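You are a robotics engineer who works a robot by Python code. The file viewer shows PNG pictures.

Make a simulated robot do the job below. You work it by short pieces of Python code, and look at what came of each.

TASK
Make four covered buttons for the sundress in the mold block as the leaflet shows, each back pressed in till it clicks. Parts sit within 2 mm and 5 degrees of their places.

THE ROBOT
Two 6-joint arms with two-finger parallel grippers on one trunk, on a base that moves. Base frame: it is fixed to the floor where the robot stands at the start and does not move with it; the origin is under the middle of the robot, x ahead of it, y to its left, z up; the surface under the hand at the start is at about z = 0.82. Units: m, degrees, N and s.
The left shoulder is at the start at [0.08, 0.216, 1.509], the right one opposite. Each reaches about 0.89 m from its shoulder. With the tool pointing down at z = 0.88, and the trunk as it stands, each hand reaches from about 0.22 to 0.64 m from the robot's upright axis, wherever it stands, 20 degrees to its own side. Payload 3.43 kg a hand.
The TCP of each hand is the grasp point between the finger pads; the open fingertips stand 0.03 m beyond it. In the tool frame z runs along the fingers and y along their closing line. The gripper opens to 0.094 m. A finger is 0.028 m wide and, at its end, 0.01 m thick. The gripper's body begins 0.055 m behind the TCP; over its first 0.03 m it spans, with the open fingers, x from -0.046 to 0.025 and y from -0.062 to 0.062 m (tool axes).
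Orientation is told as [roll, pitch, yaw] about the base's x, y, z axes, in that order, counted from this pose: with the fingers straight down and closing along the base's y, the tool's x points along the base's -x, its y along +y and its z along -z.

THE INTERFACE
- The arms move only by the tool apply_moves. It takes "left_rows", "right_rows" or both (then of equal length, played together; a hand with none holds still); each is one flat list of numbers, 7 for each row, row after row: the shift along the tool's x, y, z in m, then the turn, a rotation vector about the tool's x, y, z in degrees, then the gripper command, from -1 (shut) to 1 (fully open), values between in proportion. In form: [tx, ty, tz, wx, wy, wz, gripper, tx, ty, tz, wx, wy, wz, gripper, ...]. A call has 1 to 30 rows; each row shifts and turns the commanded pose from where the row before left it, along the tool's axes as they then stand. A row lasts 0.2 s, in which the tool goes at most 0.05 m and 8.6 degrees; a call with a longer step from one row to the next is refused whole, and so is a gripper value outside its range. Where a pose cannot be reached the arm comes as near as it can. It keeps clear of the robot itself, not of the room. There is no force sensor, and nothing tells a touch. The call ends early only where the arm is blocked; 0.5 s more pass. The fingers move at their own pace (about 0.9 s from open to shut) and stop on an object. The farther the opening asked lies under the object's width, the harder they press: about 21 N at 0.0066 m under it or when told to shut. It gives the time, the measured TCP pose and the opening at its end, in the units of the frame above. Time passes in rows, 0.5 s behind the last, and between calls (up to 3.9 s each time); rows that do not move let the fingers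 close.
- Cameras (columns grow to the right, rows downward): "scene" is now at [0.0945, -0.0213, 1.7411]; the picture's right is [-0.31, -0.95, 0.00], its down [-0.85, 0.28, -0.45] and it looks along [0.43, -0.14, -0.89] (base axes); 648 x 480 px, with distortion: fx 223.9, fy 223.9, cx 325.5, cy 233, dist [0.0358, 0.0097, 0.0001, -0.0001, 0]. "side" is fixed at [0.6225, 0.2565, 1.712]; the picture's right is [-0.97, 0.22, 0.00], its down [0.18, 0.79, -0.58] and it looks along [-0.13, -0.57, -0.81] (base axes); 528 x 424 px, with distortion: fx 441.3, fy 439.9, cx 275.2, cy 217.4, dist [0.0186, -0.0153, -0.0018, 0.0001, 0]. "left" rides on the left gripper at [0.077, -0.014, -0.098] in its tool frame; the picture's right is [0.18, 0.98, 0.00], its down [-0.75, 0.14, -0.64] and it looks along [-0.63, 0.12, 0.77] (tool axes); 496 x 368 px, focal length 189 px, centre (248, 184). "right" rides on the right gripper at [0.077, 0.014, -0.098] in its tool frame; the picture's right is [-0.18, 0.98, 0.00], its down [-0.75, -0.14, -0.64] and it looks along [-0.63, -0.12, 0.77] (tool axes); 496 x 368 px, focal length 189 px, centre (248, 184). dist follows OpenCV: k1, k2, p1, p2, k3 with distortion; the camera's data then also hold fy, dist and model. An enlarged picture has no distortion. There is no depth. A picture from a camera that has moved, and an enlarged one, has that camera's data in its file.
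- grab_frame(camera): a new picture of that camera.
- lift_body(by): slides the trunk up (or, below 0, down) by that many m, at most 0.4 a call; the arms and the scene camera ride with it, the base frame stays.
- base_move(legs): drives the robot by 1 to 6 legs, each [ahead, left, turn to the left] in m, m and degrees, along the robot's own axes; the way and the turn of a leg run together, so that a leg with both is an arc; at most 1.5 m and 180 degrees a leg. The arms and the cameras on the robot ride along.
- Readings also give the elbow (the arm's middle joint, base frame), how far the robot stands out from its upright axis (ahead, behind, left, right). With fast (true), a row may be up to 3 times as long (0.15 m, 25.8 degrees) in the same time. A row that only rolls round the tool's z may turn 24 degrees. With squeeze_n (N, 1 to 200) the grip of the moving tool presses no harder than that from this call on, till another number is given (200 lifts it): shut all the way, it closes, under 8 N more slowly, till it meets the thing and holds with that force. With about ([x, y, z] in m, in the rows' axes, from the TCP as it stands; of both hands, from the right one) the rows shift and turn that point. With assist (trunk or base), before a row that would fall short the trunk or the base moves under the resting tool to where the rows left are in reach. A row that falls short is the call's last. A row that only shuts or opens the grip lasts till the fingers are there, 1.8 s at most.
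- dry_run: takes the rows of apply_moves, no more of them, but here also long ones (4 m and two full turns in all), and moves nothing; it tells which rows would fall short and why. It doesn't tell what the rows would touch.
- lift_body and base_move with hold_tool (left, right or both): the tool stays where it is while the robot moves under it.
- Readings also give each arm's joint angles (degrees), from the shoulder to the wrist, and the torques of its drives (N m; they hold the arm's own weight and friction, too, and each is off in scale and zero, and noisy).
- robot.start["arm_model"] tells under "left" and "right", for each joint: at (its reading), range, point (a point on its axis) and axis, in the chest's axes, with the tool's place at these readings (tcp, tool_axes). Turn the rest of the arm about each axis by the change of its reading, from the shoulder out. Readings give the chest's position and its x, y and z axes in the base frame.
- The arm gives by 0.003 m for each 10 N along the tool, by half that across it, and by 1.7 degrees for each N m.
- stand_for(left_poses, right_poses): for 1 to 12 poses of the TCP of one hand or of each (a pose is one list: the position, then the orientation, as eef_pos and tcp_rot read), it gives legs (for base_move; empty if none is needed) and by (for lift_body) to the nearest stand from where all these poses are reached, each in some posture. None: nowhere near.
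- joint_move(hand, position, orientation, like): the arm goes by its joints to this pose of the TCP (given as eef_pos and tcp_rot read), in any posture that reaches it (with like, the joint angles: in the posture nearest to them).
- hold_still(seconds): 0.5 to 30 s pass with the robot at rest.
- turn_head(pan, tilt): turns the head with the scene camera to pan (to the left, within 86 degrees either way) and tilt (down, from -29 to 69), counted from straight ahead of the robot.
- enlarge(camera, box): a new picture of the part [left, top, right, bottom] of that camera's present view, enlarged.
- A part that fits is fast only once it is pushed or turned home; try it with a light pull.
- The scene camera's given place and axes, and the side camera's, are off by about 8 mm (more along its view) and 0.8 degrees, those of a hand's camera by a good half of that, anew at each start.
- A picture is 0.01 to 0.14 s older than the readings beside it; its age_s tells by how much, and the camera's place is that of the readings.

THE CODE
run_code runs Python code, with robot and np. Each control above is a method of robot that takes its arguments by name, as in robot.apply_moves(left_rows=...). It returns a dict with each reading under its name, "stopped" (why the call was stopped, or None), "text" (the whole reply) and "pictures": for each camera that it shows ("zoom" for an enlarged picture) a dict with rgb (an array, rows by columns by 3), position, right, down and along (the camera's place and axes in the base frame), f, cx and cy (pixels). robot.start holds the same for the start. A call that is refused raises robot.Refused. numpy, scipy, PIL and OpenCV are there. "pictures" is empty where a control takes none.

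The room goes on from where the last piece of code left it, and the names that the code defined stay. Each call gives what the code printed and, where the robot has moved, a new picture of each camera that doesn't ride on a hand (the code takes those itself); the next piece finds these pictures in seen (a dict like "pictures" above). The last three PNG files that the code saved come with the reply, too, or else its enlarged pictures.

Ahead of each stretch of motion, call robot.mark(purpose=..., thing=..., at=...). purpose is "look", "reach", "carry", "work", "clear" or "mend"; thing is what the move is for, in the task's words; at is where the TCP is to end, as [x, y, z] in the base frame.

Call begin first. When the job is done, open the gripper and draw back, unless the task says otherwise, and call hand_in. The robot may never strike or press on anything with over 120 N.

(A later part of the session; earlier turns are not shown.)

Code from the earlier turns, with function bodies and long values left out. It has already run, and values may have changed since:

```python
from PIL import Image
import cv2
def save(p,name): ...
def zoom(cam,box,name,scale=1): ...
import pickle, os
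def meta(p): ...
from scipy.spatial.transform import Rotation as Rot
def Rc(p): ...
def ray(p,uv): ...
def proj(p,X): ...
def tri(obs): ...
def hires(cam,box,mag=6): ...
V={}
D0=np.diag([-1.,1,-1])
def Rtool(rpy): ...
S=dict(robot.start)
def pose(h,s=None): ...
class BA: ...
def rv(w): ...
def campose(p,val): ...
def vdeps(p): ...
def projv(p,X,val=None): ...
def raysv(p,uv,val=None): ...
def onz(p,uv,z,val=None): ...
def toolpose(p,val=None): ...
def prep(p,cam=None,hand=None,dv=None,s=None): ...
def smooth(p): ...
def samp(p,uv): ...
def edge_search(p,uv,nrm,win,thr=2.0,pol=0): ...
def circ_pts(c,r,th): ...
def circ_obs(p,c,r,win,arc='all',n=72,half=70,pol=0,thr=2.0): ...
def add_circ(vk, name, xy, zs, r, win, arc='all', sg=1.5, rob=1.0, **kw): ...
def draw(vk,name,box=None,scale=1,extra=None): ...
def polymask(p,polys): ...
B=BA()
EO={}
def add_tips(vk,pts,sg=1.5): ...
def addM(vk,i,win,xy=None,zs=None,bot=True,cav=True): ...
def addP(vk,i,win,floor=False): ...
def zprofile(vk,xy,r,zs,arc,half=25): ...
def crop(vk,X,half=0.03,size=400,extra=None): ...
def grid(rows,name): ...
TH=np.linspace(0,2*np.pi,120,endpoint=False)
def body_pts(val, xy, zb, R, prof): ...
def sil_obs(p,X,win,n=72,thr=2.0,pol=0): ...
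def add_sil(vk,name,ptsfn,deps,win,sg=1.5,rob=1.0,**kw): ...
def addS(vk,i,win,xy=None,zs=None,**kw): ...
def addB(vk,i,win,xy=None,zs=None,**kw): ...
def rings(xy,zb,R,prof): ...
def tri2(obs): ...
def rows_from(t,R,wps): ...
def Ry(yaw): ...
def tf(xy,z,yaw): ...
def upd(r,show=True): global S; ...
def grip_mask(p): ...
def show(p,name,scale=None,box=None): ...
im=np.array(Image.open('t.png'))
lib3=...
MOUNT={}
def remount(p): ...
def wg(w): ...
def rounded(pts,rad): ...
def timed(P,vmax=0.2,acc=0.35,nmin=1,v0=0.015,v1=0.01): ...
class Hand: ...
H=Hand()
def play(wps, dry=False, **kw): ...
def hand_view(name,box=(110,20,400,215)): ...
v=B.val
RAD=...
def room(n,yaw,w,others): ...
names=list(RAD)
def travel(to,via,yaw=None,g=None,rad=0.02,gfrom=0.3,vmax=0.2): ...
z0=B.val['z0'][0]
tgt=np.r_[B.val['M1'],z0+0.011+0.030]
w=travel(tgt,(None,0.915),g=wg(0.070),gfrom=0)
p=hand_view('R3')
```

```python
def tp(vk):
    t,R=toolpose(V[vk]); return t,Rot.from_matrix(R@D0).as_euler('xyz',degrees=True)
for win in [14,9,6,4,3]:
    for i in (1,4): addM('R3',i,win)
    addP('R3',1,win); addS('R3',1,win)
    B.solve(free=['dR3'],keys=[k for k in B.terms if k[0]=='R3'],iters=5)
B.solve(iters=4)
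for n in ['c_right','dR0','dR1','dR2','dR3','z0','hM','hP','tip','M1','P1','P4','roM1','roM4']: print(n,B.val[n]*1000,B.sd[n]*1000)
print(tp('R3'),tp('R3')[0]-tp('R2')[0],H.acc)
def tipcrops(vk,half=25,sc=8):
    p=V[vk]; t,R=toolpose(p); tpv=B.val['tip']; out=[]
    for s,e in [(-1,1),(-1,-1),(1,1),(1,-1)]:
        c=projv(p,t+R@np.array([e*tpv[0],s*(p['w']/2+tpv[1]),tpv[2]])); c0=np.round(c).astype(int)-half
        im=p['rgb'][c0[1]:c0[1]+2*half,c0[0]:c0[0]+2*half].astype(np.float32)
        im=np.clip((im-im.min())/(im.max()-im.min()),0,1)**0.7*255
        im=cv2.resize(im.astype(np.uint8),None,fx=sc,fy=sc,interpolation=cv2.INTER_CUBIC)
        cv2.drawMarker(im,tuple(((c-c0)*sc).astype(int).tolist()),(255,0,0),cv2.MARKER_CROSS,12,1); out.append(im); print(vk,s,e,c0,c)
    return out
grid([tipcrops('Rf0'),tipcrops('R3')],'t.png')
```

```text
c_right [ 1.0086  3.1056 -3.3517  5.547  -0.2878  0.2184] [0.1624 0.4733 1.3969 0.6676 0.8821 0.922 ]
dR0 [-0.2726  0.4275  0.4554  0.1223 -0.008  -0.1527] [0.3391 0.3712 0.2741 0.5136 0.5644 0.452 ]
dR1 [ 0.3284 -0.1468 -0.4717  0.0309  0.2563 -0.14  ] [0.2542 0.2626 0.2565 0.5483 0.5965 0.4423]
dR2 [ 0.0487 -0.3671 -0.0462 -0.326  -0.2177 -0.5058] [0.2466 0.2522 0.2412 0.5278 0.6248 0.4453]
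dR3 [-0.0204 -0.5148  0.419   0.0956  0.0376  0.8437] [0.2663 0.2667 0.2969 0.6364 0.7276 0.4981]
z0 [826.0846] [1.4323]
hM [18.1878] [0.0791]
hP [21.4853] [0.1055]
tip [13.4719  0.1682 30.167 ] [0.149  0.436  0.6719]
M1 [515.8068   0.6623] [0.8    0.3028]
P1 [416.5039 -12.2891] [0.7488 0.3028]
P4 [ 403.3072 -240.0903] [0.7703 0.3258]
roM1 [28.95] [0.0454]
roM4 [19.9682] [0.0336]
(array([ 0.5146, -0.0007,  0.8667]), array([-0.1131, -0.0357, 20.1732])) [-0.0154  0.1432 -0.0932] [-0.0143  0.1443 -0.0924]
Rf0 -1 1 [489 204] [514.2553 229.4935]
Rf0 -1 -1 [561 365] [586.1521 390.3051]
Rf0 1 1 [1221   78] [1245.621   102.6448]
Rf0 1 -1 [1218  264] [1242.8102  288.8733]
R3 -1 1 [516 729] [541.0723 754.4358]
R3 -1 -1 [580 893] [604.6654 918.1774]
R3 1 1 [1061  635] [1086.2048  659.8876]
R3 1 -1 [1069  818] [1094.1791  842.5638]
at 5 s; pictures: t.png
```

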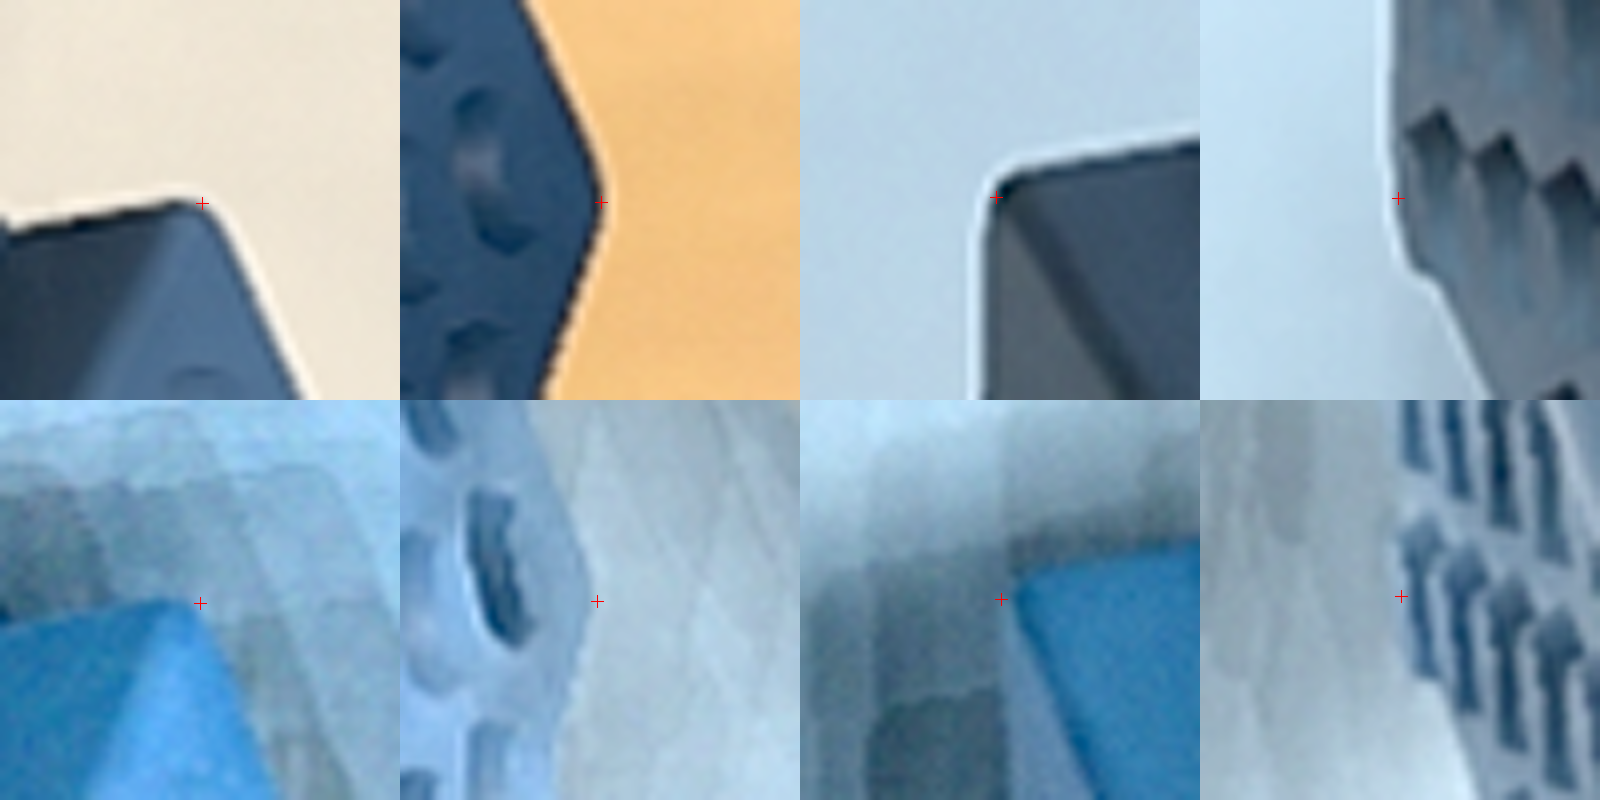

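```python
def add_tipline(vk,win=5,xr=(-0.011,0.011),sides=(-1,1),sg=2.0):
    p=V[vk]; wn='w'+vk
    if wn not in B.val: B.add(wn,0,0.0001)
    m=p.get('mask'); p['mask']=None
    for s in sides:
        def ends(val,s=s):
            t,R=toolpose(p,val); tpv=val['tip']; y=s*((p['w']+val[wn][0])/2+tpv[1])
            return projv(p,t+np.array([[xr[0],y,tpv[2]],[xr[1],y,tpv[2]]])@R.T,val)
        a,b=ends(B.val); d=(b-a)/np.linalg.norm(b-a); n=np.array([d[1],-d[0]])
        uv=a+np.linspace(0,1,20)[:,None]*(b-a); e,ok=edge_search(p,uv,np.tile(n,(20,1)),win,thr=1.0); e=e[ok]
        if len(e)<5: continue
        def fn(val,e=e,ends=ends):
            a,b=ends(val); d=(b-a)/np.linalg.norm(b-a); return (e-a)@np.array([d[1],-d[0]])
        B.terms[(vk,f'tl{s}')]=(vdeps(p)+['tip',wn],fn,sg*0.5,1.0); EO[(vk,f'tl{s}')]=(e,None,None,None)
    p['mask']=m
B.sig['tip'][:]=[0.001,0.001,0.0005]
for it in range(2):
    for k in ['Rf0','R2','R3']: add_tipline(k)
    B.solve(iters=4)
for n in ['c_right','z0','tip','wRf0','wR2','wR3']: print(n,B.val[n]*1000,B.sd[n]*1000)
for k in ['Rf0','R2','R3']: print(k,[np.round(B.terms[(k,f'tl{s}')][1](B.val),1) for s in(-1,1)])
t,e=tp('R3'); print('tip over floor',t[2]-B.val['tip'][2]-B.val['z0'][0],'offset',B.val['M1']-t[:2])
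```

```text
c_right [ 1.0571  3.5005 -5.2201  5.5648 -0.9442  0.9944] [0.1182 0.3577 0.8088 0.6634 0.7846 0.8123]
z0 [827.8315] [0.9327]
tip [13.6112  0.6039 30.1807] [0.1077 0.2163 0.4856]
wRf0 [-0.0464] [0.071]
wR2 [-0.0725] [0.0709]
wR3 [0.041] [0.093]
Rf0 [array([-0.1, -0.1, -0. ,  0.1,  0. ,  0. ,  0. ,  0.1,  0.1,  0.2,  0. , -0.1,  0.1,  0.2,  0.2,  0.2,  0.2,  0.1,  0.2,  0.3]), array([ 0.1,  0.1, -0. , -0.1,  0. ,  0.1,  0.1,  0.3,  0.1,  0.2,  0.3,  0.1,  0. ,  0. ,  0.1,  0.2,  0.2,  0.3,  0.4,  0.2])]
R2 [array([-0.3, -0.3, -0.2, -0.2, -0.1, -0.1, -0.2, -0.2, -0. , -0.1, -0.1, -0.1, -0. , -0.1,  0. ,  0.1,  0. ,  0. ,  0.2,  0.2]), array([-0.2, -0.1, -0.2, -0.1,  0. ,  0.1,  0.2, -0. ,  0.1,  0.2,  0.1, -0.1, -0.1,  0. ,  0.1,  0.1,  0.2,  0.2,  0.1,  0.1])]
R3 [array([-0.2, -0.2, -0.2, -0.3, -0.3, -0.1, -0.3, -0.1, -0.1, -0.1, -0. ,  0.1, -0.4,  0.1,  0. ,  0. ,  0.1,  0.1, -0.1,  0.1]), array([-0.5, -0.4,  0.2,  0.5, -0.6, -0.2, -1.8, -1.3, -0.6, -0.1,  0.5, -1.2, -0.5,  0.2,  0.5, -0.8, -0.6,  0. ,  0.4,  0.3])]
tip over floor 0.008630580381535191 offset [0.0003 0.0012]
at 5 s; pictures: none, as the robot has not moved
```

```python
def sync(vk):
    t,e=tp(vk); print('  seen',t,e,'seen-aim mm',(t-V[vk]['aim'])*1000); H.t=t.copy()
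sync('R3'); v=B.val; z0=v['z0'][0]
g=np.r_[v['M1'],z0+0.0108+v['tip'][2]]
play([(g,H.yaw,H.g),(g,H.yaw,-1)])
if abs(S['right_gripper_width']-0.057)<0.003:
    tgt=np.r_[v['P1'],g[2]+v['hP'][0]+0.0045]
    robot.mark(purpose='carry',thing='largest mold',at=[tgt[0],tgt[1],g[2]+0.013])
    w=travel(tgt,(g[2]+0.040,g[2]+0.040),rad=0.014)
    for x in w: print(x[0])
    play(w)
    p=hand_view('R4',(20,0,400,215)); show(p,'r4.png')
```

```text
seen [ 0.5147 -0.0007  0.8666] [-0.1137 -0.0355 20.1754] seen-aim mm [-0.9711 -1.0533 -1.0317]
t 6.6 stopped None pos [0.5155, 0.0002, 0.8687] rot [-0.1, -0.1, 20.1] w 0.0574 chest [-0.0013, -0.0002, 1.4192] 
  q [-5.4, 7.7, 0.0, 90.4, 0.0, -98.1, 5.4] tq [-0.19, 14.54, 0.37, 9.08, 0.02, -0.06, 0.01]
  aim [0.515  0.0005 0.8688] 20.3
[0.515  0.0005 0.8787]
[0.5131 0.0002 0.902 ]
[ 0.4799 -0.0041  0.9088]
[ 0.4493 -0.008   0.9088]
[ 0.4268 -0.0109  0.9082]
[ 0.4158 -0.0124  0.9009]
[ 0.4157 -0.0124  0.8948]
t 8.3 stopped None pos [0.4155, -0.0103, 0.8957] rot [-0.1, 0.0, 20.1] w 0.0574 chest [-0.0012, -0.0003, 1.4192] 
  q [-11.5, -6.5, 0.0, 111.2, -0.1, -104.7, 11.5] tq [-0.08, 7.97, -0.04, 10.22, 0.11, -0.03, 0.04]
  aim [ 0.4157 -0.0124  0.8948] 20.3
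at 8 s; pictures: scene, side, r4.png
```

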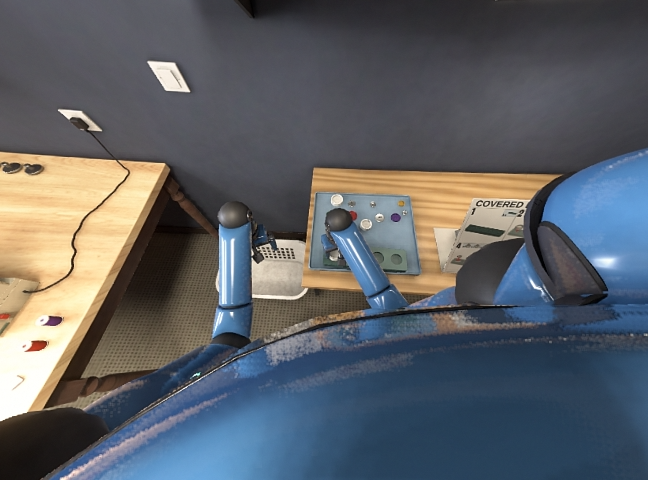

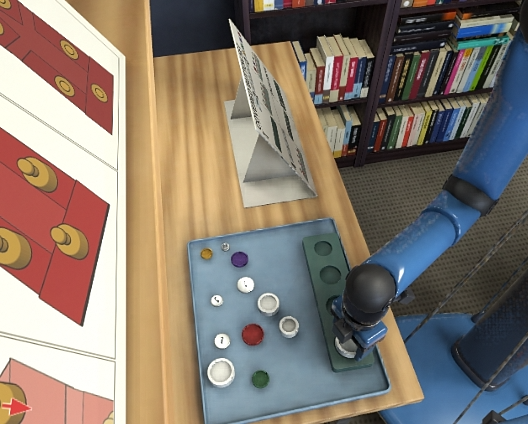

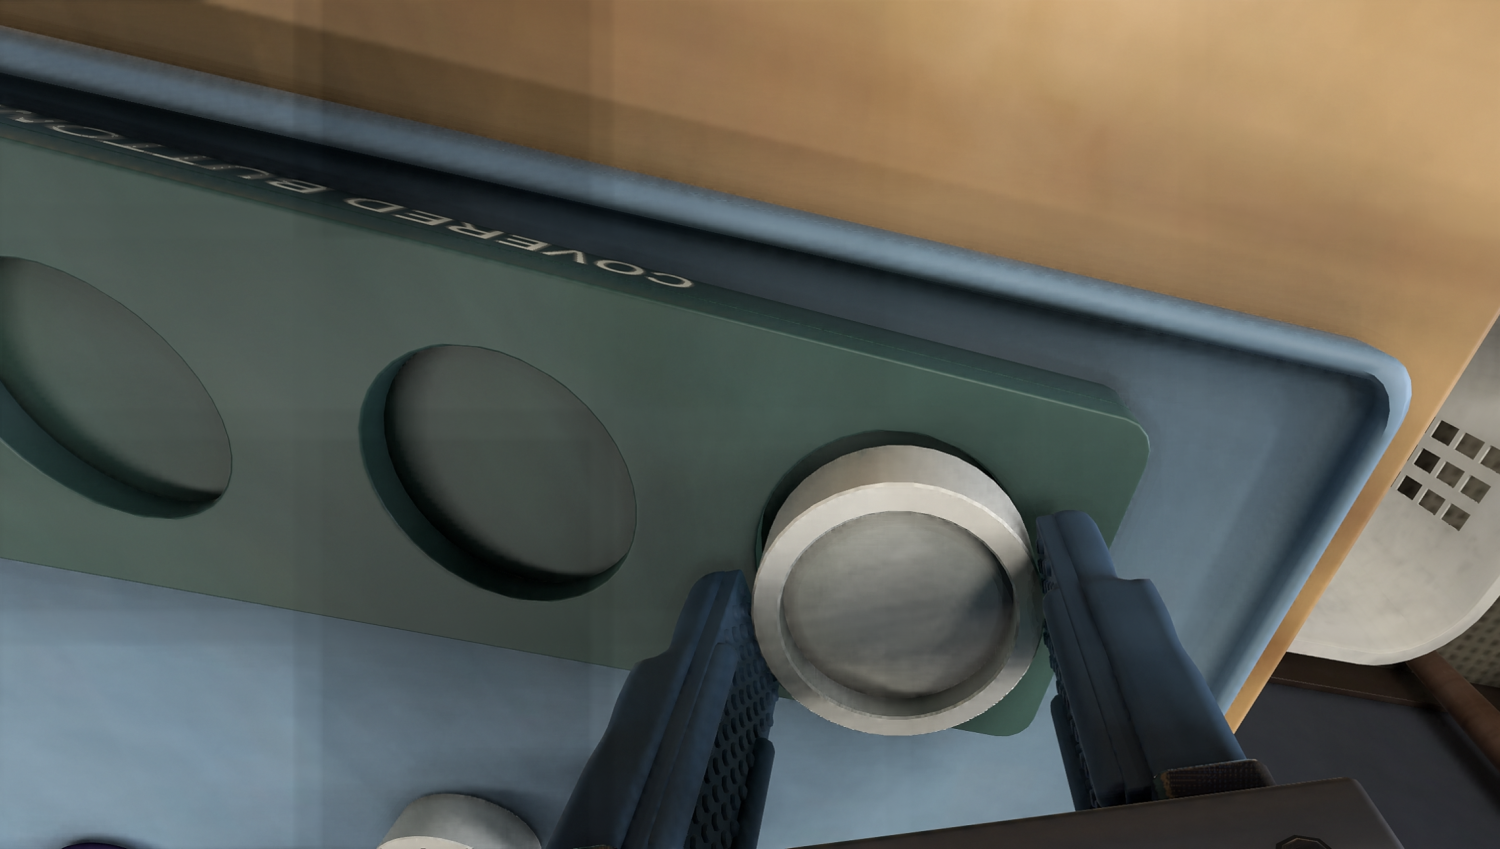

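```python
lib4=r'''
def hullmask(p,Xs,grow=5):
    m=np.zeros(p['rgb'].shape[:2],np.uint8)
    for X in Xs: cv2.fillPoly(m,[cv2.convexHull(projv(p,X).astype(np.int32))],1)
    return cv2.dilate(m,np.ones((2*grow+1,2*grow+1),np.uint8))>0
def cyl(xy,za,zb,r): return np.vstack([circ_pts(np.r_[xy,z],r,TH) for z in(za,zb)])
def fitview(vk,extra=()):
    B.solve(free=[V[vk]['dv']]+list(extra),keys=[k for k in B.terms if k[0]==vk],iters=5)
def resid(vk):
    return {k[1]:(len(B.terms[k][1](B.val)),round(float(np.median(np.abs(B.terms[k][1](B.val)))),2)) for k in B.terms if k[0]==vk}
def look(vk,name,box=None,extra=None,scale=None):
    draw(vk,'/tmp/t.png',extra=extra); show(np.array(Image.open('/tmp/t.png')),name,box=box,scale=scale)
def ring(xy,z,r): return circ_pts(np.r_[xy,z],r,np.r_[TH,0])
SEATM={}   # mold index -> (xy param, z list) once it sits in the block
def fit_hover_M(vk,i,grip,pockets):
    p=V[vk]; v=B.val; t,R=toolpose(p); gm=p['mask'].copy()
    hx,hz=f'h{vk}',f'hz{vk}'
    B.add(hx,t[:2],0.003); B.add(hz,t[2]-grip+v['hM'][0],0.003)
    for win in [14,9,6,4,3]:
        p['mask']=gm; addM(vk,i,win,xy=hx,zs=[(1,hz)])
        occ=[cyl(v[hx],v[hz][0],v[hz][0]-v['hM'][0],v[f'roM{i}'][0])]
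        p['mask']=gm|hullmask(p,occ,4 if win>4 else 3)
        for j in pockets:
            if j!=i or win<7: addP(vk,j,win)
        for j,(xy,zs) in SEATM.items(): addM(vk,j,win,xy=xy,zs=zs,bot=False)
        fitview(vk,[hx,hz])
    p['mask']=gm
    B.solve(iters=3)
    t,e=tp(vk); off=v[f'P{i}']-v[hx]
    print(resid(vk)); print('tool',t,e,'seen-aim',(t-p['aim'])*1000)
    print('held rel tool mm',(v[hx]-t[:2])*1000,'tip over mold bottom',(t[2]-v['tip'][2]-v[hz][0]+v['hM'][0])*1000)
    gap=v[hz][0]-v['hM'][0]-v['z0'][0]-v['hP'][0]
    print('to pocket mm',off*1000,'gap mm',gap*1000)
    return off,gap
'''
exec(lib4)
off,gap=fit_hover_M('R4',1,0.041,[1,2,3])
for n in ['c_right','z0','tip','hM','hP','roM1','P1','dR4']: print(n,B.val[n]*1000,B.sd[n]*1000)
look('R4','r4.png',box=(450,450,1850,1250))
```

```text
{'M1o': (51, 0.28), 'M1i': (66, 0.22), 'M1b': (20, 0.62), 'P2': (72, 0.35), 'P3': (50, 0.34), 'P1': (28, 1.05)}
tool [ 0.4158 -0.0106  0.8953] [-0.0623  0.0451 20.1443] seen-aim [0.1061 1.7662 0.5199]
held rel tool mm [-0.0768 -0.0786] tip over mold bottom 10.347179916591553
to pocket mm [-0.0755 -1.7057] gap mm 5.297606873746121
c_right [ 1.0577  3.5207 -5.2248  5.7025 -0.9368  0.9252] [0.1142 0.3496 0.7766 0.6392 0.7596 0.7876]
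z0 [827.9797] [0.8693]
tip [13.6132  0.6071 30.1824] [0.1066 0.2099 0.4809]
hM [18.1989] [0.0765]
hP [21.5012] [0.1031]
roM1 [28.9246] [0.0413]
P1 [415.6876 -12.3958] [0.4312 0.2472]
dR4 [ 0.179  -0.0773 -0.475  -0.048   0.1426  0.1079] [0.249  0.2394 0.2659 0.6958 0.7493 0.578 ]
at 8 s; pictures: r4.png
```

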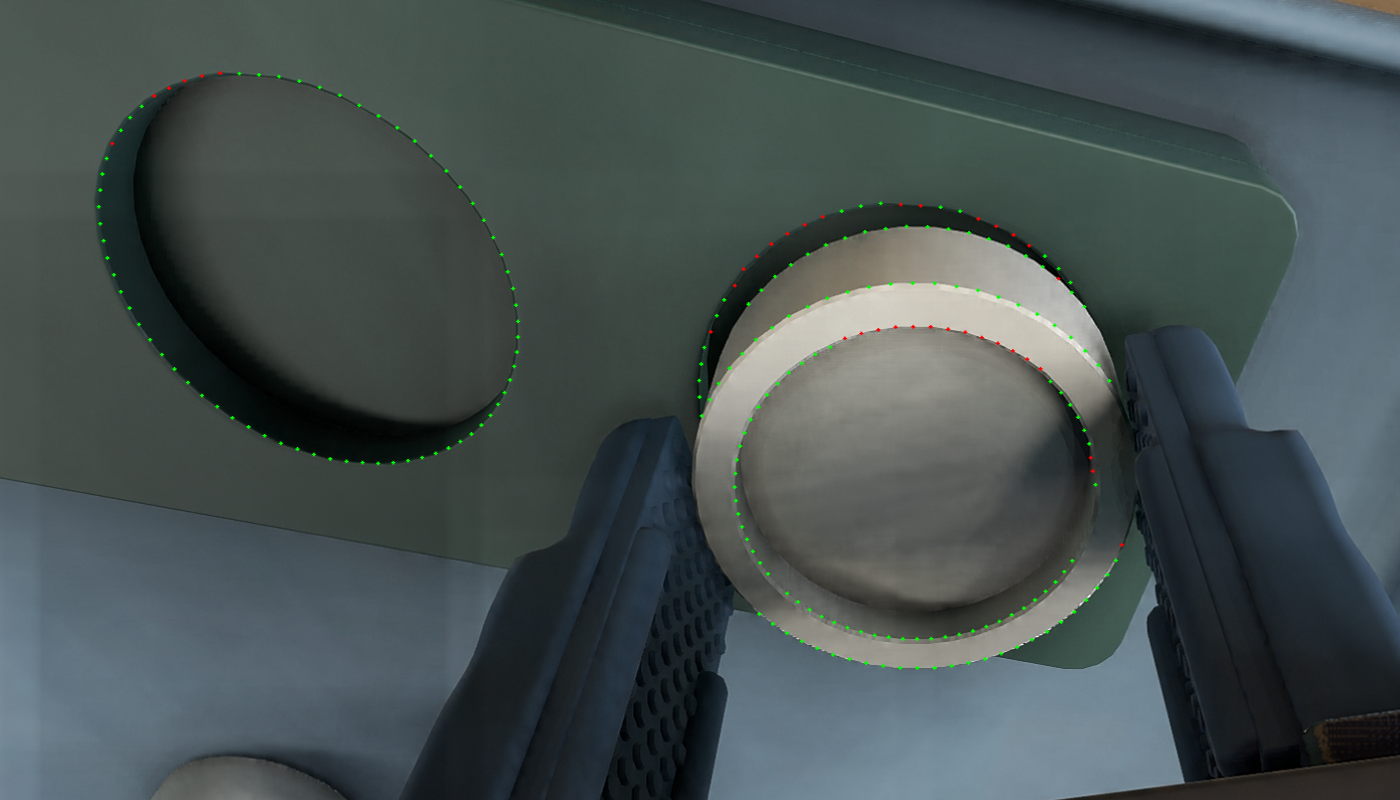

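```python
sync('R4')
a=H.t.copy()
play([(a+np.r_[off*0.8,-(gap-0.0015)*0.5],H.yaw,-1),(a+np.r_[off,-(gap-0.0015)],H.yaw,-1)])
p=hand_view('R5',(90,20,370,215))
off,gap=fit_hover_M('R5',1,0.0405,[1,2])
look('R5','r5.png',box=(50,350,1500,1150))
```

```text
seen [ 0.4158 -0.0106  0.8953] [-0.0623  0.0451 20.1443] seen-aim mm [0.1061 1.7662 0.5199]
t 9.0 stopped None pos [0.4166, -0.0128, 0.8911] rot [-0.1, -0.1, 20.1] w 0.0574 chest [-0.0011, -0.0002, 1.4192] 
  q [-11.1, -6.7, 0.0, 110.7, 0.0, -104.0, 11.1] tq [0.08, 7.98, 0.16, 10.06, 0.04, 0.06, 0.09]
  aim [ 0.4158 -0.0123  0.8915] 20.3
{'M1o': (51, 0.27), 'M1i': (68, 0.29), 'M1b': (20, 0.31), 'P2': (72, 0.45), 'P1': (28, 0.64)}
tool [ 0.4167 -0.0124  0.8907] [-0.0556 -0.0368 20.1948] seen-aim [ 0.9608 -0.0396 -0.8085]
held rel tool mm [-0.092  -0.0741] tip over mold bottom 10.273594911088562
to pocket mm [-0.9375  0.0278] gap mm 0.8234747590365431
at 9 s; pictures: scene, side, t.png, r5.png
```

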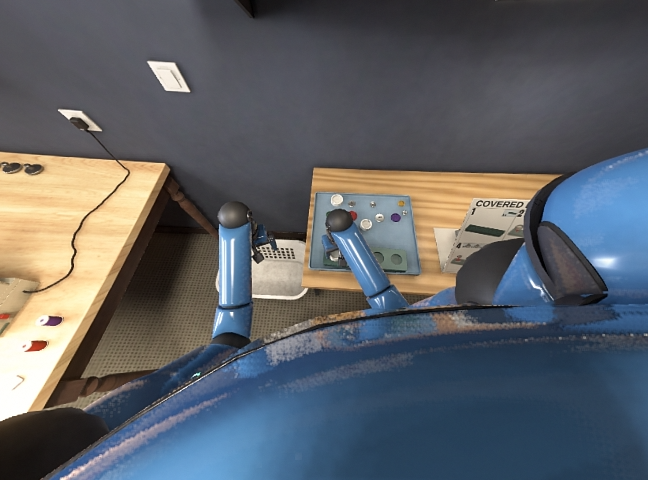

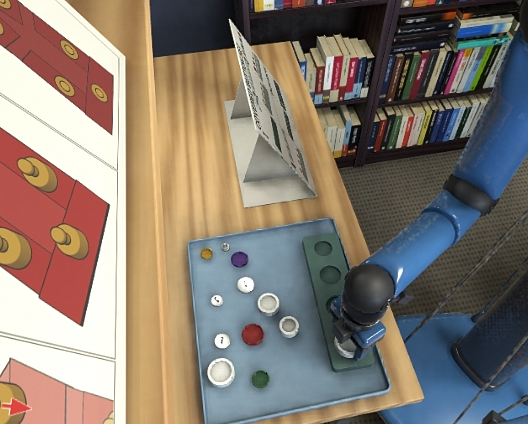

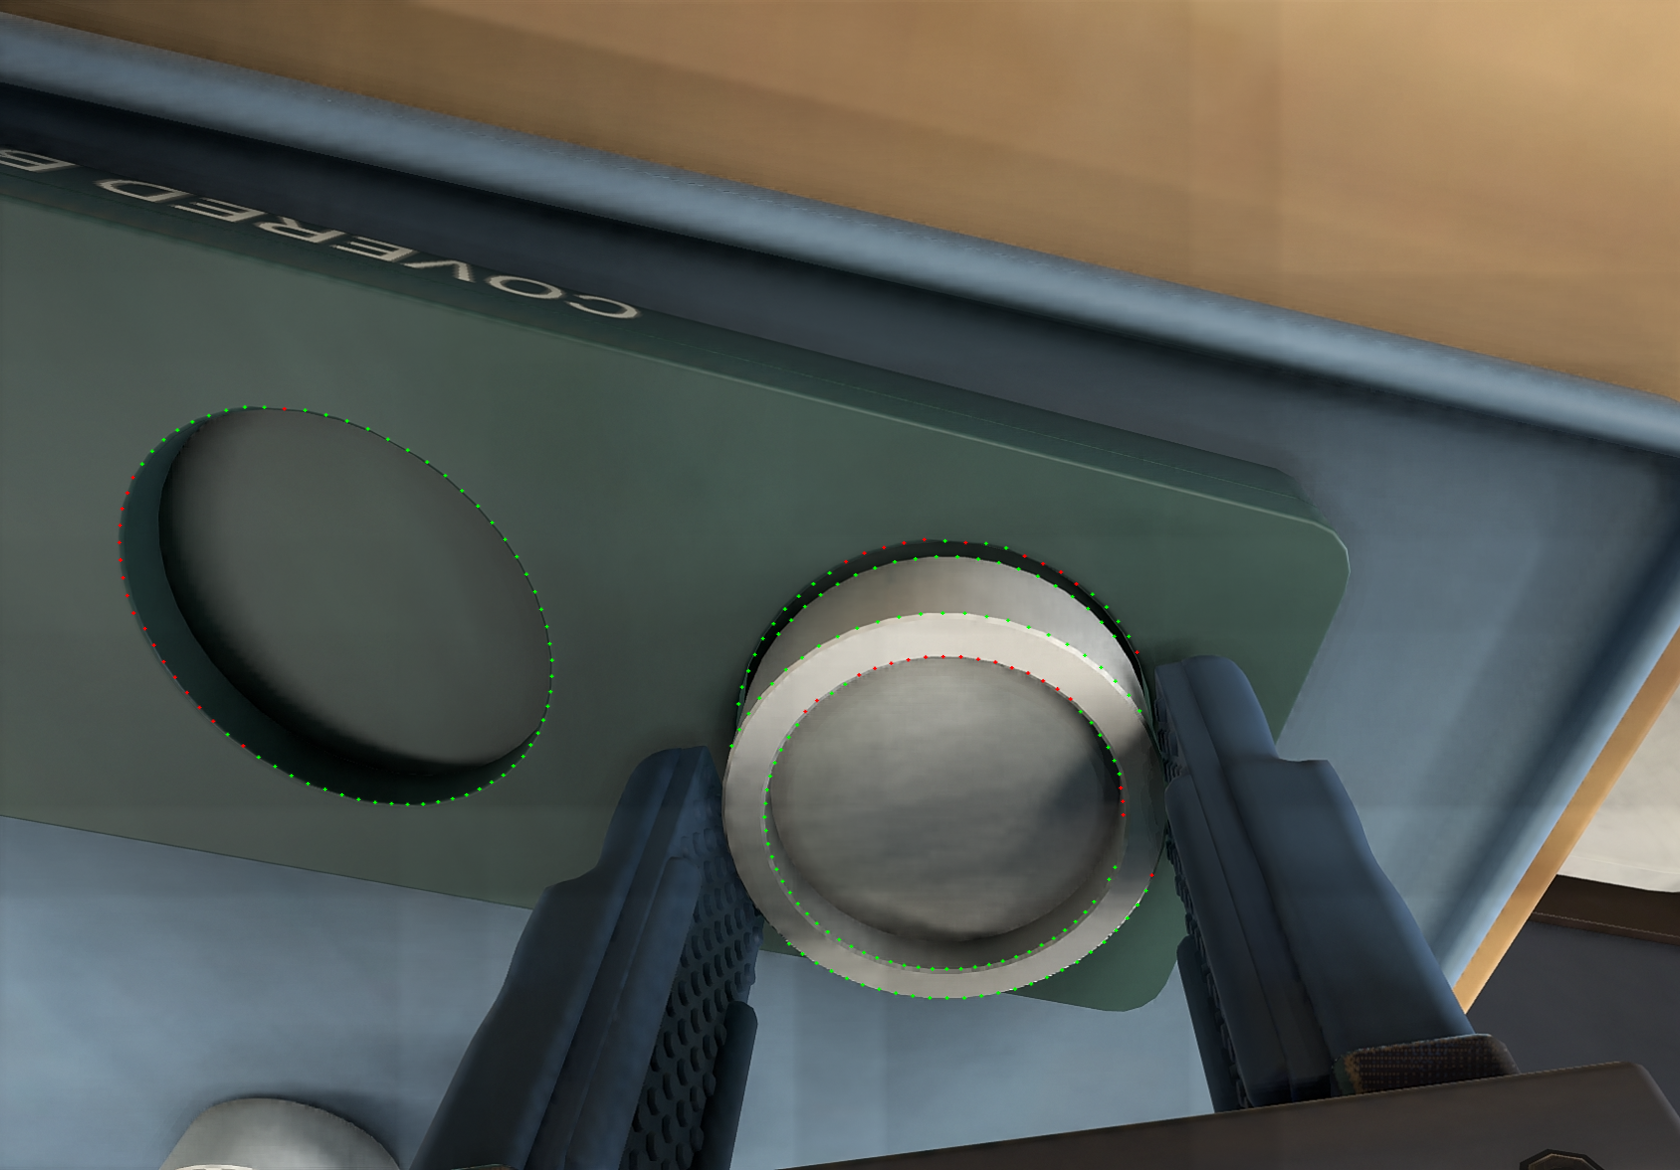

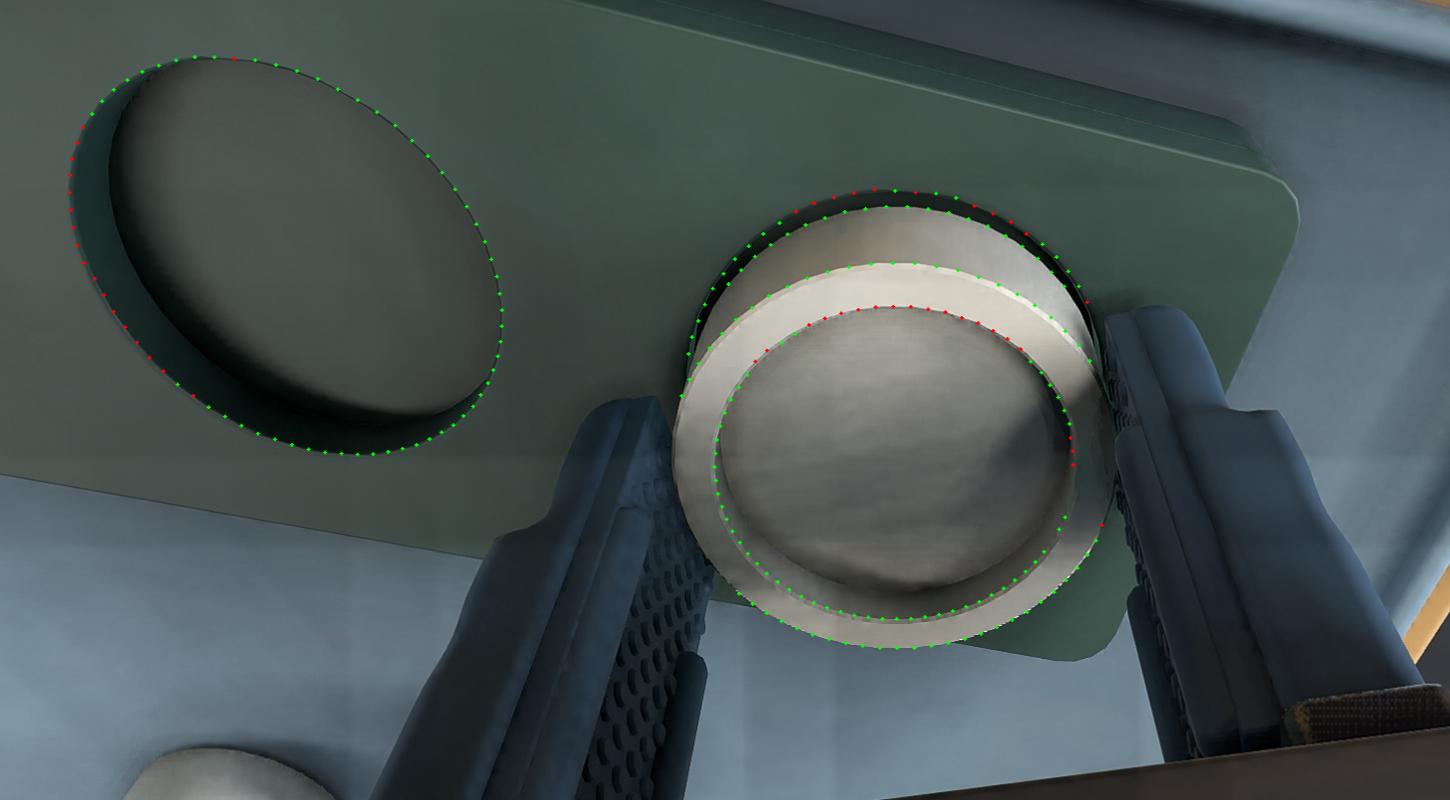

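```python
lib4b=r'''
def draw_im(vk,extra=None):
    p=V[vk]; im=p['rgb'].copy()
    for (k,n),(e,xy,zf,r) in EO.items():
        if k!=vk or (k,n) not in B.terms: continue
        res=B.terms[(k,n)][1](B.val)
        for q,rr in zip(e,res): cv2.circle(im,(int((q[0]-0.5)*16),int((q[1]-0.5)*16)),20,(0,255,0) if abs(rr)<1.2 else (255,0,0),-1,cv2.LINE_AA,4)
    for X in (extra or []):
        q=projv(p,X)-0.5; cv2.polylines(im,[(q*16).astype(np.int32)],False,(255,0,255),1,cv2.LINE_AA,4)
    return im
def look(vk,name,box=None,extra=None,scale=None): show(draw_im(vk,extra),name,box=box,scale=scale)
def track():
    for k,p in V.items():
        if 'acc' in p and p['cam']=='right': print(k,'err vs command mm',(tp(k)[0]-p['acc']-tp('R2')[0])*1000,tp(k)[1])
'''
exec(lib4b)
sync('R5'); a=H.t.copy()
play([(a+np.r_[off,0],H.yaw,-1),(a+np.r_[off,-0.001],H.yaw,-1),(a+np.r_[off,-gap-0.002],H.yaw,-1)])
p=hand_view('R6',(90,20,370,215))
off,gap=fit_hover_M('R6',1,0.0405,[2])
track()
look('R6','r6.png',box=(50,350,1500,1150),scale=0.7)
```

```text
seen [ 0.4167 -0.0124  0.8907] [-0.0556 -0.0368 20.1948] seen-aim mm [ 0.9608 -0.0396 -0.8085]
t 10.0 stopped None pos [0.4143, -0.0131, 0.8894] rot [-0.1, -0.1, 20.1] w 0.0574 chest [-0.0008, 0.0, 1.4192] 
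  q [-11.2, -7.0, 0.0, 110.5, -0.1, -103.3, 11.2] tq [-0.91, 7.0, 0.3, 9.88, -0.01, -0.23, 0.14]
  aim [ 0.4158 -0.0123  0.8879] 20.3
{'M1o': (51, 0.23), 'M1i': (68, 0.22), 'M1b': (17, 1.97), 'P2': (72, 0.48)}
tool [ 0.4158 -0.0133  0.8874] [-0.0172 -0.0675 20.1654] seen-aim [ 0.0615 -0.9314 -0.5025]
held rel tool mm [-0.0897 -0.0444] tip over mold bottom 10.240827252717725
to pocket mm [-0.1441  0.9537] gap mm -2.6116972381729044
R3 err vs command mm [-0.9915 -1.2776 -0.7617] [-0.1116 -0.036  20.1704]
R4 err vs command mm [-0.8572  0.5158 -0.3391] [-0.0635  0.0455 20.1373]
R5 err vs command mm [ 0.137   0.4696 -1.131 ] [-0.0568 -0.0374 20.1935]
R6 err vs command mm [ 0.268  -0.5227 -1.7452] [-0.0172 -0.0675 20.1654]
at 10 s; pictures: scene, side, r6.png
```

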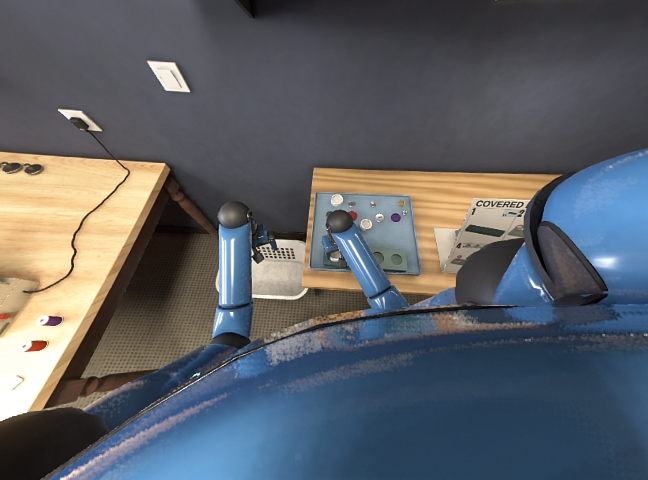

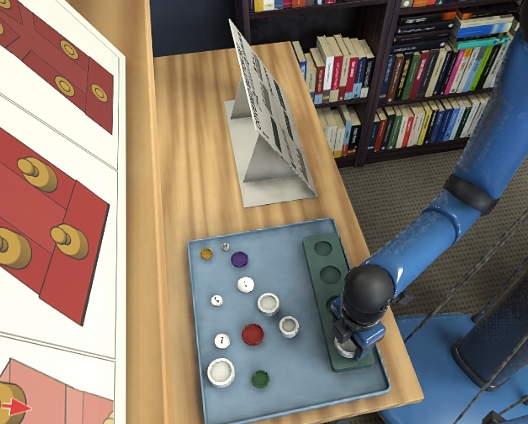

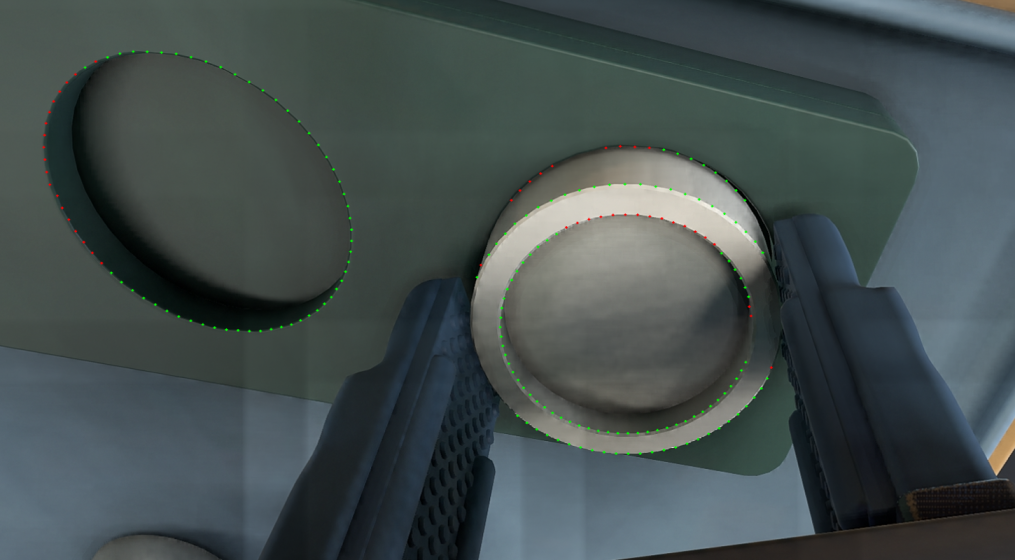

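```python
sync('R6'); a=H.t.copy(); dz=0.0085+gap+0.002
play([(a+np.r_[off*0.6,-dz*f],H.yaw,-1) for f in (0.35,0.7,0.9,1.0)])
def fit_in_M(vk,i,grip,pockets):
    p=V[vk]; v=B.val; t,R=toolpose(p); gm=p['mask'].copy()
    hx,hz=f'h{vk}',f'hz{vk}'
    B.add(hx,t[:2],0.003); B.add(hz,t[2]-grip+v['hM'][0],0.003)
    for win in [14,9,6,4,3]:
        p['mask']=gm; addM(vk,i,win,xy=hx,zs=[(1,hz)],bot=False)
        p['mask']=gm|hullmask(p,[cyl(v[hx],v[hz][0],v['z0'][0]+v['hP'][0],v[f'roM{i}'][0])],4)
        for j in pockets: addP(vk,j,win)
        for j,(xy,zs) in SEATM.items(): addM(vk,j,win,xy=xy,zs=zs,bot=False)
        fitview(vk,[hx,hz])
    p['mask']=gm; B.solve(iters=3)
    t,e=tp(vk); off=v[f'P{i}']-v[hx]
    print(resid(vk)); print('tool',t,e,'seen-aim',(t-p['aim'])*1000)
    print('held rel tool mm',(v[hx]-t[:2])*1000,'tip over mold bottom',(t[2]-v['tip'][2]-v[hz][0]+v['hM'][0])*1000)
    gap=v[hz][0]-v['hM'][0]-v['z0'][0]-v['hP'][0]
    print('to pocket mm',off*1000,'gap mm',gap*1000); return off,gap
B.terms.pop(('R6','M1b'))
p=hand_view('R7',(90,20,370,215))
off,gap=fit_in_M('R7',1,0.0405,[2]); track()
look('R7','r7.png',box=(50,350,1500,1150),scale=0.7)
```

```text
seen [ 0.4158 -0.0133  0.8874] [-0.0172 -0.0675 20.1654] seen-aim mm [ 0.0615 -0.9314 -0.5025]
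t 10.9 stopped None pos [0.4158, -0.0122, 0.8826] rot [-0.1, -0.1, 20.1] w 0.0574 chest [-0.0012, -0.0005, 1.4201] 
  q [-11.2, -6.9, 0.0, 109.3, -0.1, -102.4, 11.2] tq [-0.53, 6.92, 0.15, 6.89, 0.17, 0.23, 0.0]
  aim [ 0.4158 -0.0127  0.8795] 20.3
{'M1o': (51, 0.22), 'M1i': (68, 0.25), 'P2': (72, 0.55)}
tool [ 0.4157 -0.0125  0.882 ] [-0.0906 -0.0369 20.1447] seen-aim [-0.0265  0.2359  2.5246]
held rel tool mm [-0.1218 -0.0969] tip over mold bottom 10.197704391168669
to pocket mm [-0.0303  0.2604] gap mm -8.102009827591784
R3 err vs command mm [-0.9753 -1.2961 -0.736 ] [-0.113  -0.0346 20.1702]
R4 err vs command mm [-0.8394  0.5075 -0.3026] [-0.066   0.0463 20.1377]
R5 err vs command mm [ 0.16    0.4595 -1.1072] [-0.058  -0.0377 20.1929]
R6 err vs command mm [ 0.3032 -0.535  -1.7415] [-0.0182 -0.071  20.1654]
R7 err vs command mm [ 0.2718 -0.368   0.6803] [-0.0906 -0.0369 20.1447]
at 11 s; pictures: scene, side, r7.png
```

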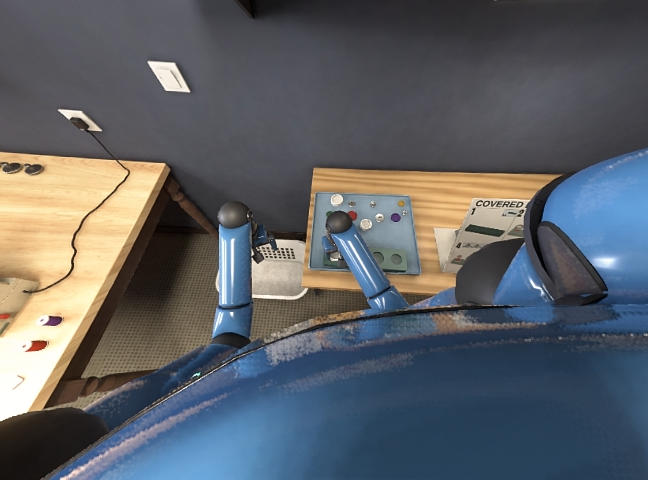

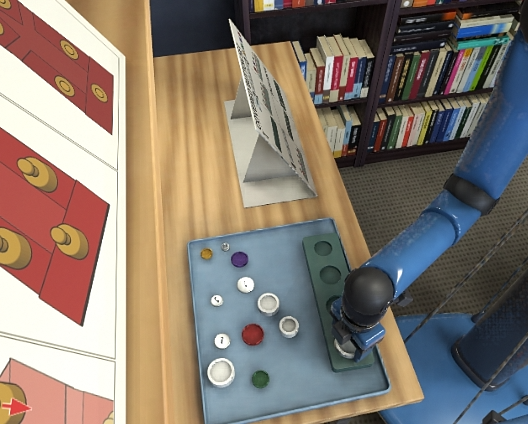

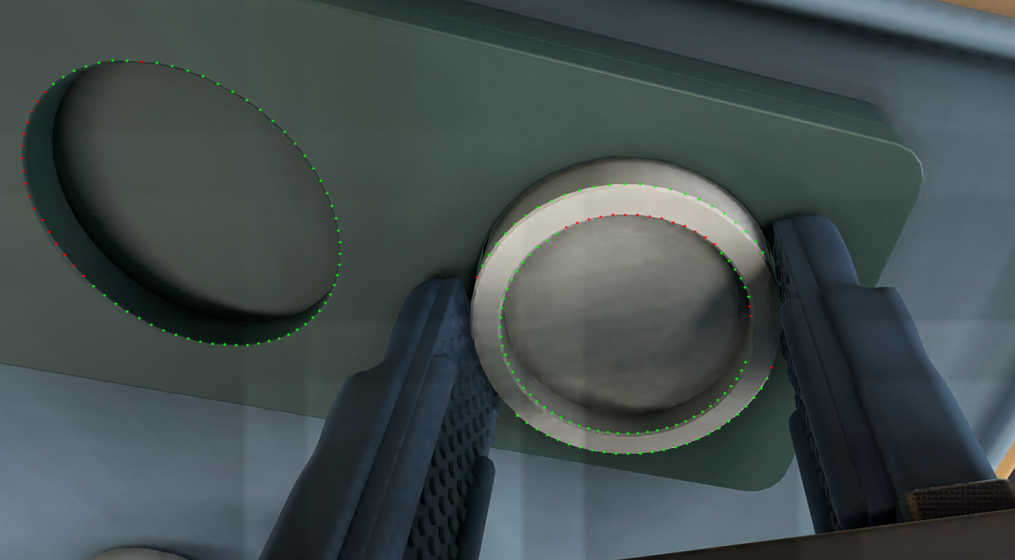

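```python
FREE=['R3','R4','R5','R6']
def rebase():
    t0=tp('R2')[0]; b=np.mean([tp(k)[0]-V[k]['acc']-t0 for k in FREE],0); H.t=t0+H.acc+b; return b
def release(wd,up=0.002):
    a=H.t+[0,0,up]
    return ([(a,H.yaw,H.g)] if up else [])+[(a,H.yaw,wg(wd))]
def goto(to,via,thing,purpose,**kw):
    robot.mark(purpose=purpose,thing=thing,at=[float(x) for x in to]); return play(travel(to,via,**kw))
print(rebase()); v=B.val; z0=v['z0'][0]; TIP=v['tip'][2]
robot.mark(purpose='clear',thing='largest mold',at=(H.t+[0,0,0.002]).tolist())
play(release(0.066))
goto(np.r_[v['M2'],z0+0.0108+TIP],(z0+0.076,z0+0.072),'second mold','reach',g=wg(0.062),rad=0.014)
p=hand_view('R8',(120,20,400,215))
def fit_tray(vk,Ms=(),Ss=(),Bs=(),Ps=()):
    p=V[vk]
    for win in [14,9,6,4,3]:
        for i in Ms: addM(vk,i,win)
        for i in Ss: addS(vk,i,win)
        for i in Bs: addB(vk,i,win)
        for i in Ps: addP(vk,i,win)
        fitview(vk)
    add_tipline(vk); B.solve(iters=3); FREE.append(vk)
    t,e=tp(vk); print(resid(vk)); print('tool',t,e,'seen-aim',(t-p['aim'])*1000,'tip over floor',(t[2]-B.val['tip'][2]-B.val['z0'][0])*1000)
fit_tray('R8',Ms=[2],Ss=[1,3]); track(); print(B.val['tip'],B.sd['tip'],B.val['z0'])
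look('R8','r8.png',scale=0.7)
```

```text
[-0.0003 -0.0002 -0.001 ]
t 11.8 stopped None pos [0.4154, -0.0121, 0.8823] rot [-0.1, -0.1, 20.1] w 0.0662 chest [-0.0007, -0.0002, 1.42] 
  q [-11.2, -7.0, 0.0, 109.4, -0.1, -102.4, 11.3] tq [-0.55, 8.72, 0.02, 9.51, 0.09, -0.06, 0.06]
  aim [ 0.4151 -0.0123  0.8824] 20.3
t 14.4 stopped None pos [0.6737, -0.0157, 0.8698] rot [0.1, 0.0, 20.2] w 0.0626 chest [0.0004, -0.0001, 1.4194] 
  q [3.4, 34.2, 0.0, 50.6, 0.2, -84.8, -3.4] tq [-0.68, 23.46, 0.1, 9.77, 0.02, -0.12, 0.04]
  aim [ 0.6738 -0.0157  0.8692] 20.3
{'M2o': (67, 0.29), 'M2i': (65, 0.42), 'M2b': (20, 0.17), 'S1': (26, 0.28), 'S3': (61, 0.23), 'tl-1': (20, 0.3), 'tl1': (18, 0.39)}
tool [ 0.6732 -0.0153  0.8693] [ 0.1276  0.0327 20.2109] seen-aim [-0.5768  0.3739  0.1014] tip over floor 11.187903648313902
R3 err vs command mm [-0.9476 -1.2879 -0.7446] [-0.1102 -0.0364 20.1625]
R4 err vs command mm [-0.8243  0.5408 -0.33  ] [-0.0638  0.045  20.133 ]
R5 err vs command mm [ 0.1749  0.4943 -1.1384] [-0.0571 -0.0383 20.1906]
R6 err vs command mm [ 0.3247 -0.5035 -1.7944] [-0.0176 -0.0722 20.166 ]
R7 err vs command mm [ 0.286  -0.3347  0.6412] [-0.0901 -0.0375 20.1452]
R8 err vs command mm [-0.9353  0.2162 -0.9324] [ 0.1276  0.0327 20.2109]
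[0.0136 0.0005 0.0301] [0.0001 0.0001 0.0005] [0.828]
at 14 s; pictures: scene, side, r8.png
```

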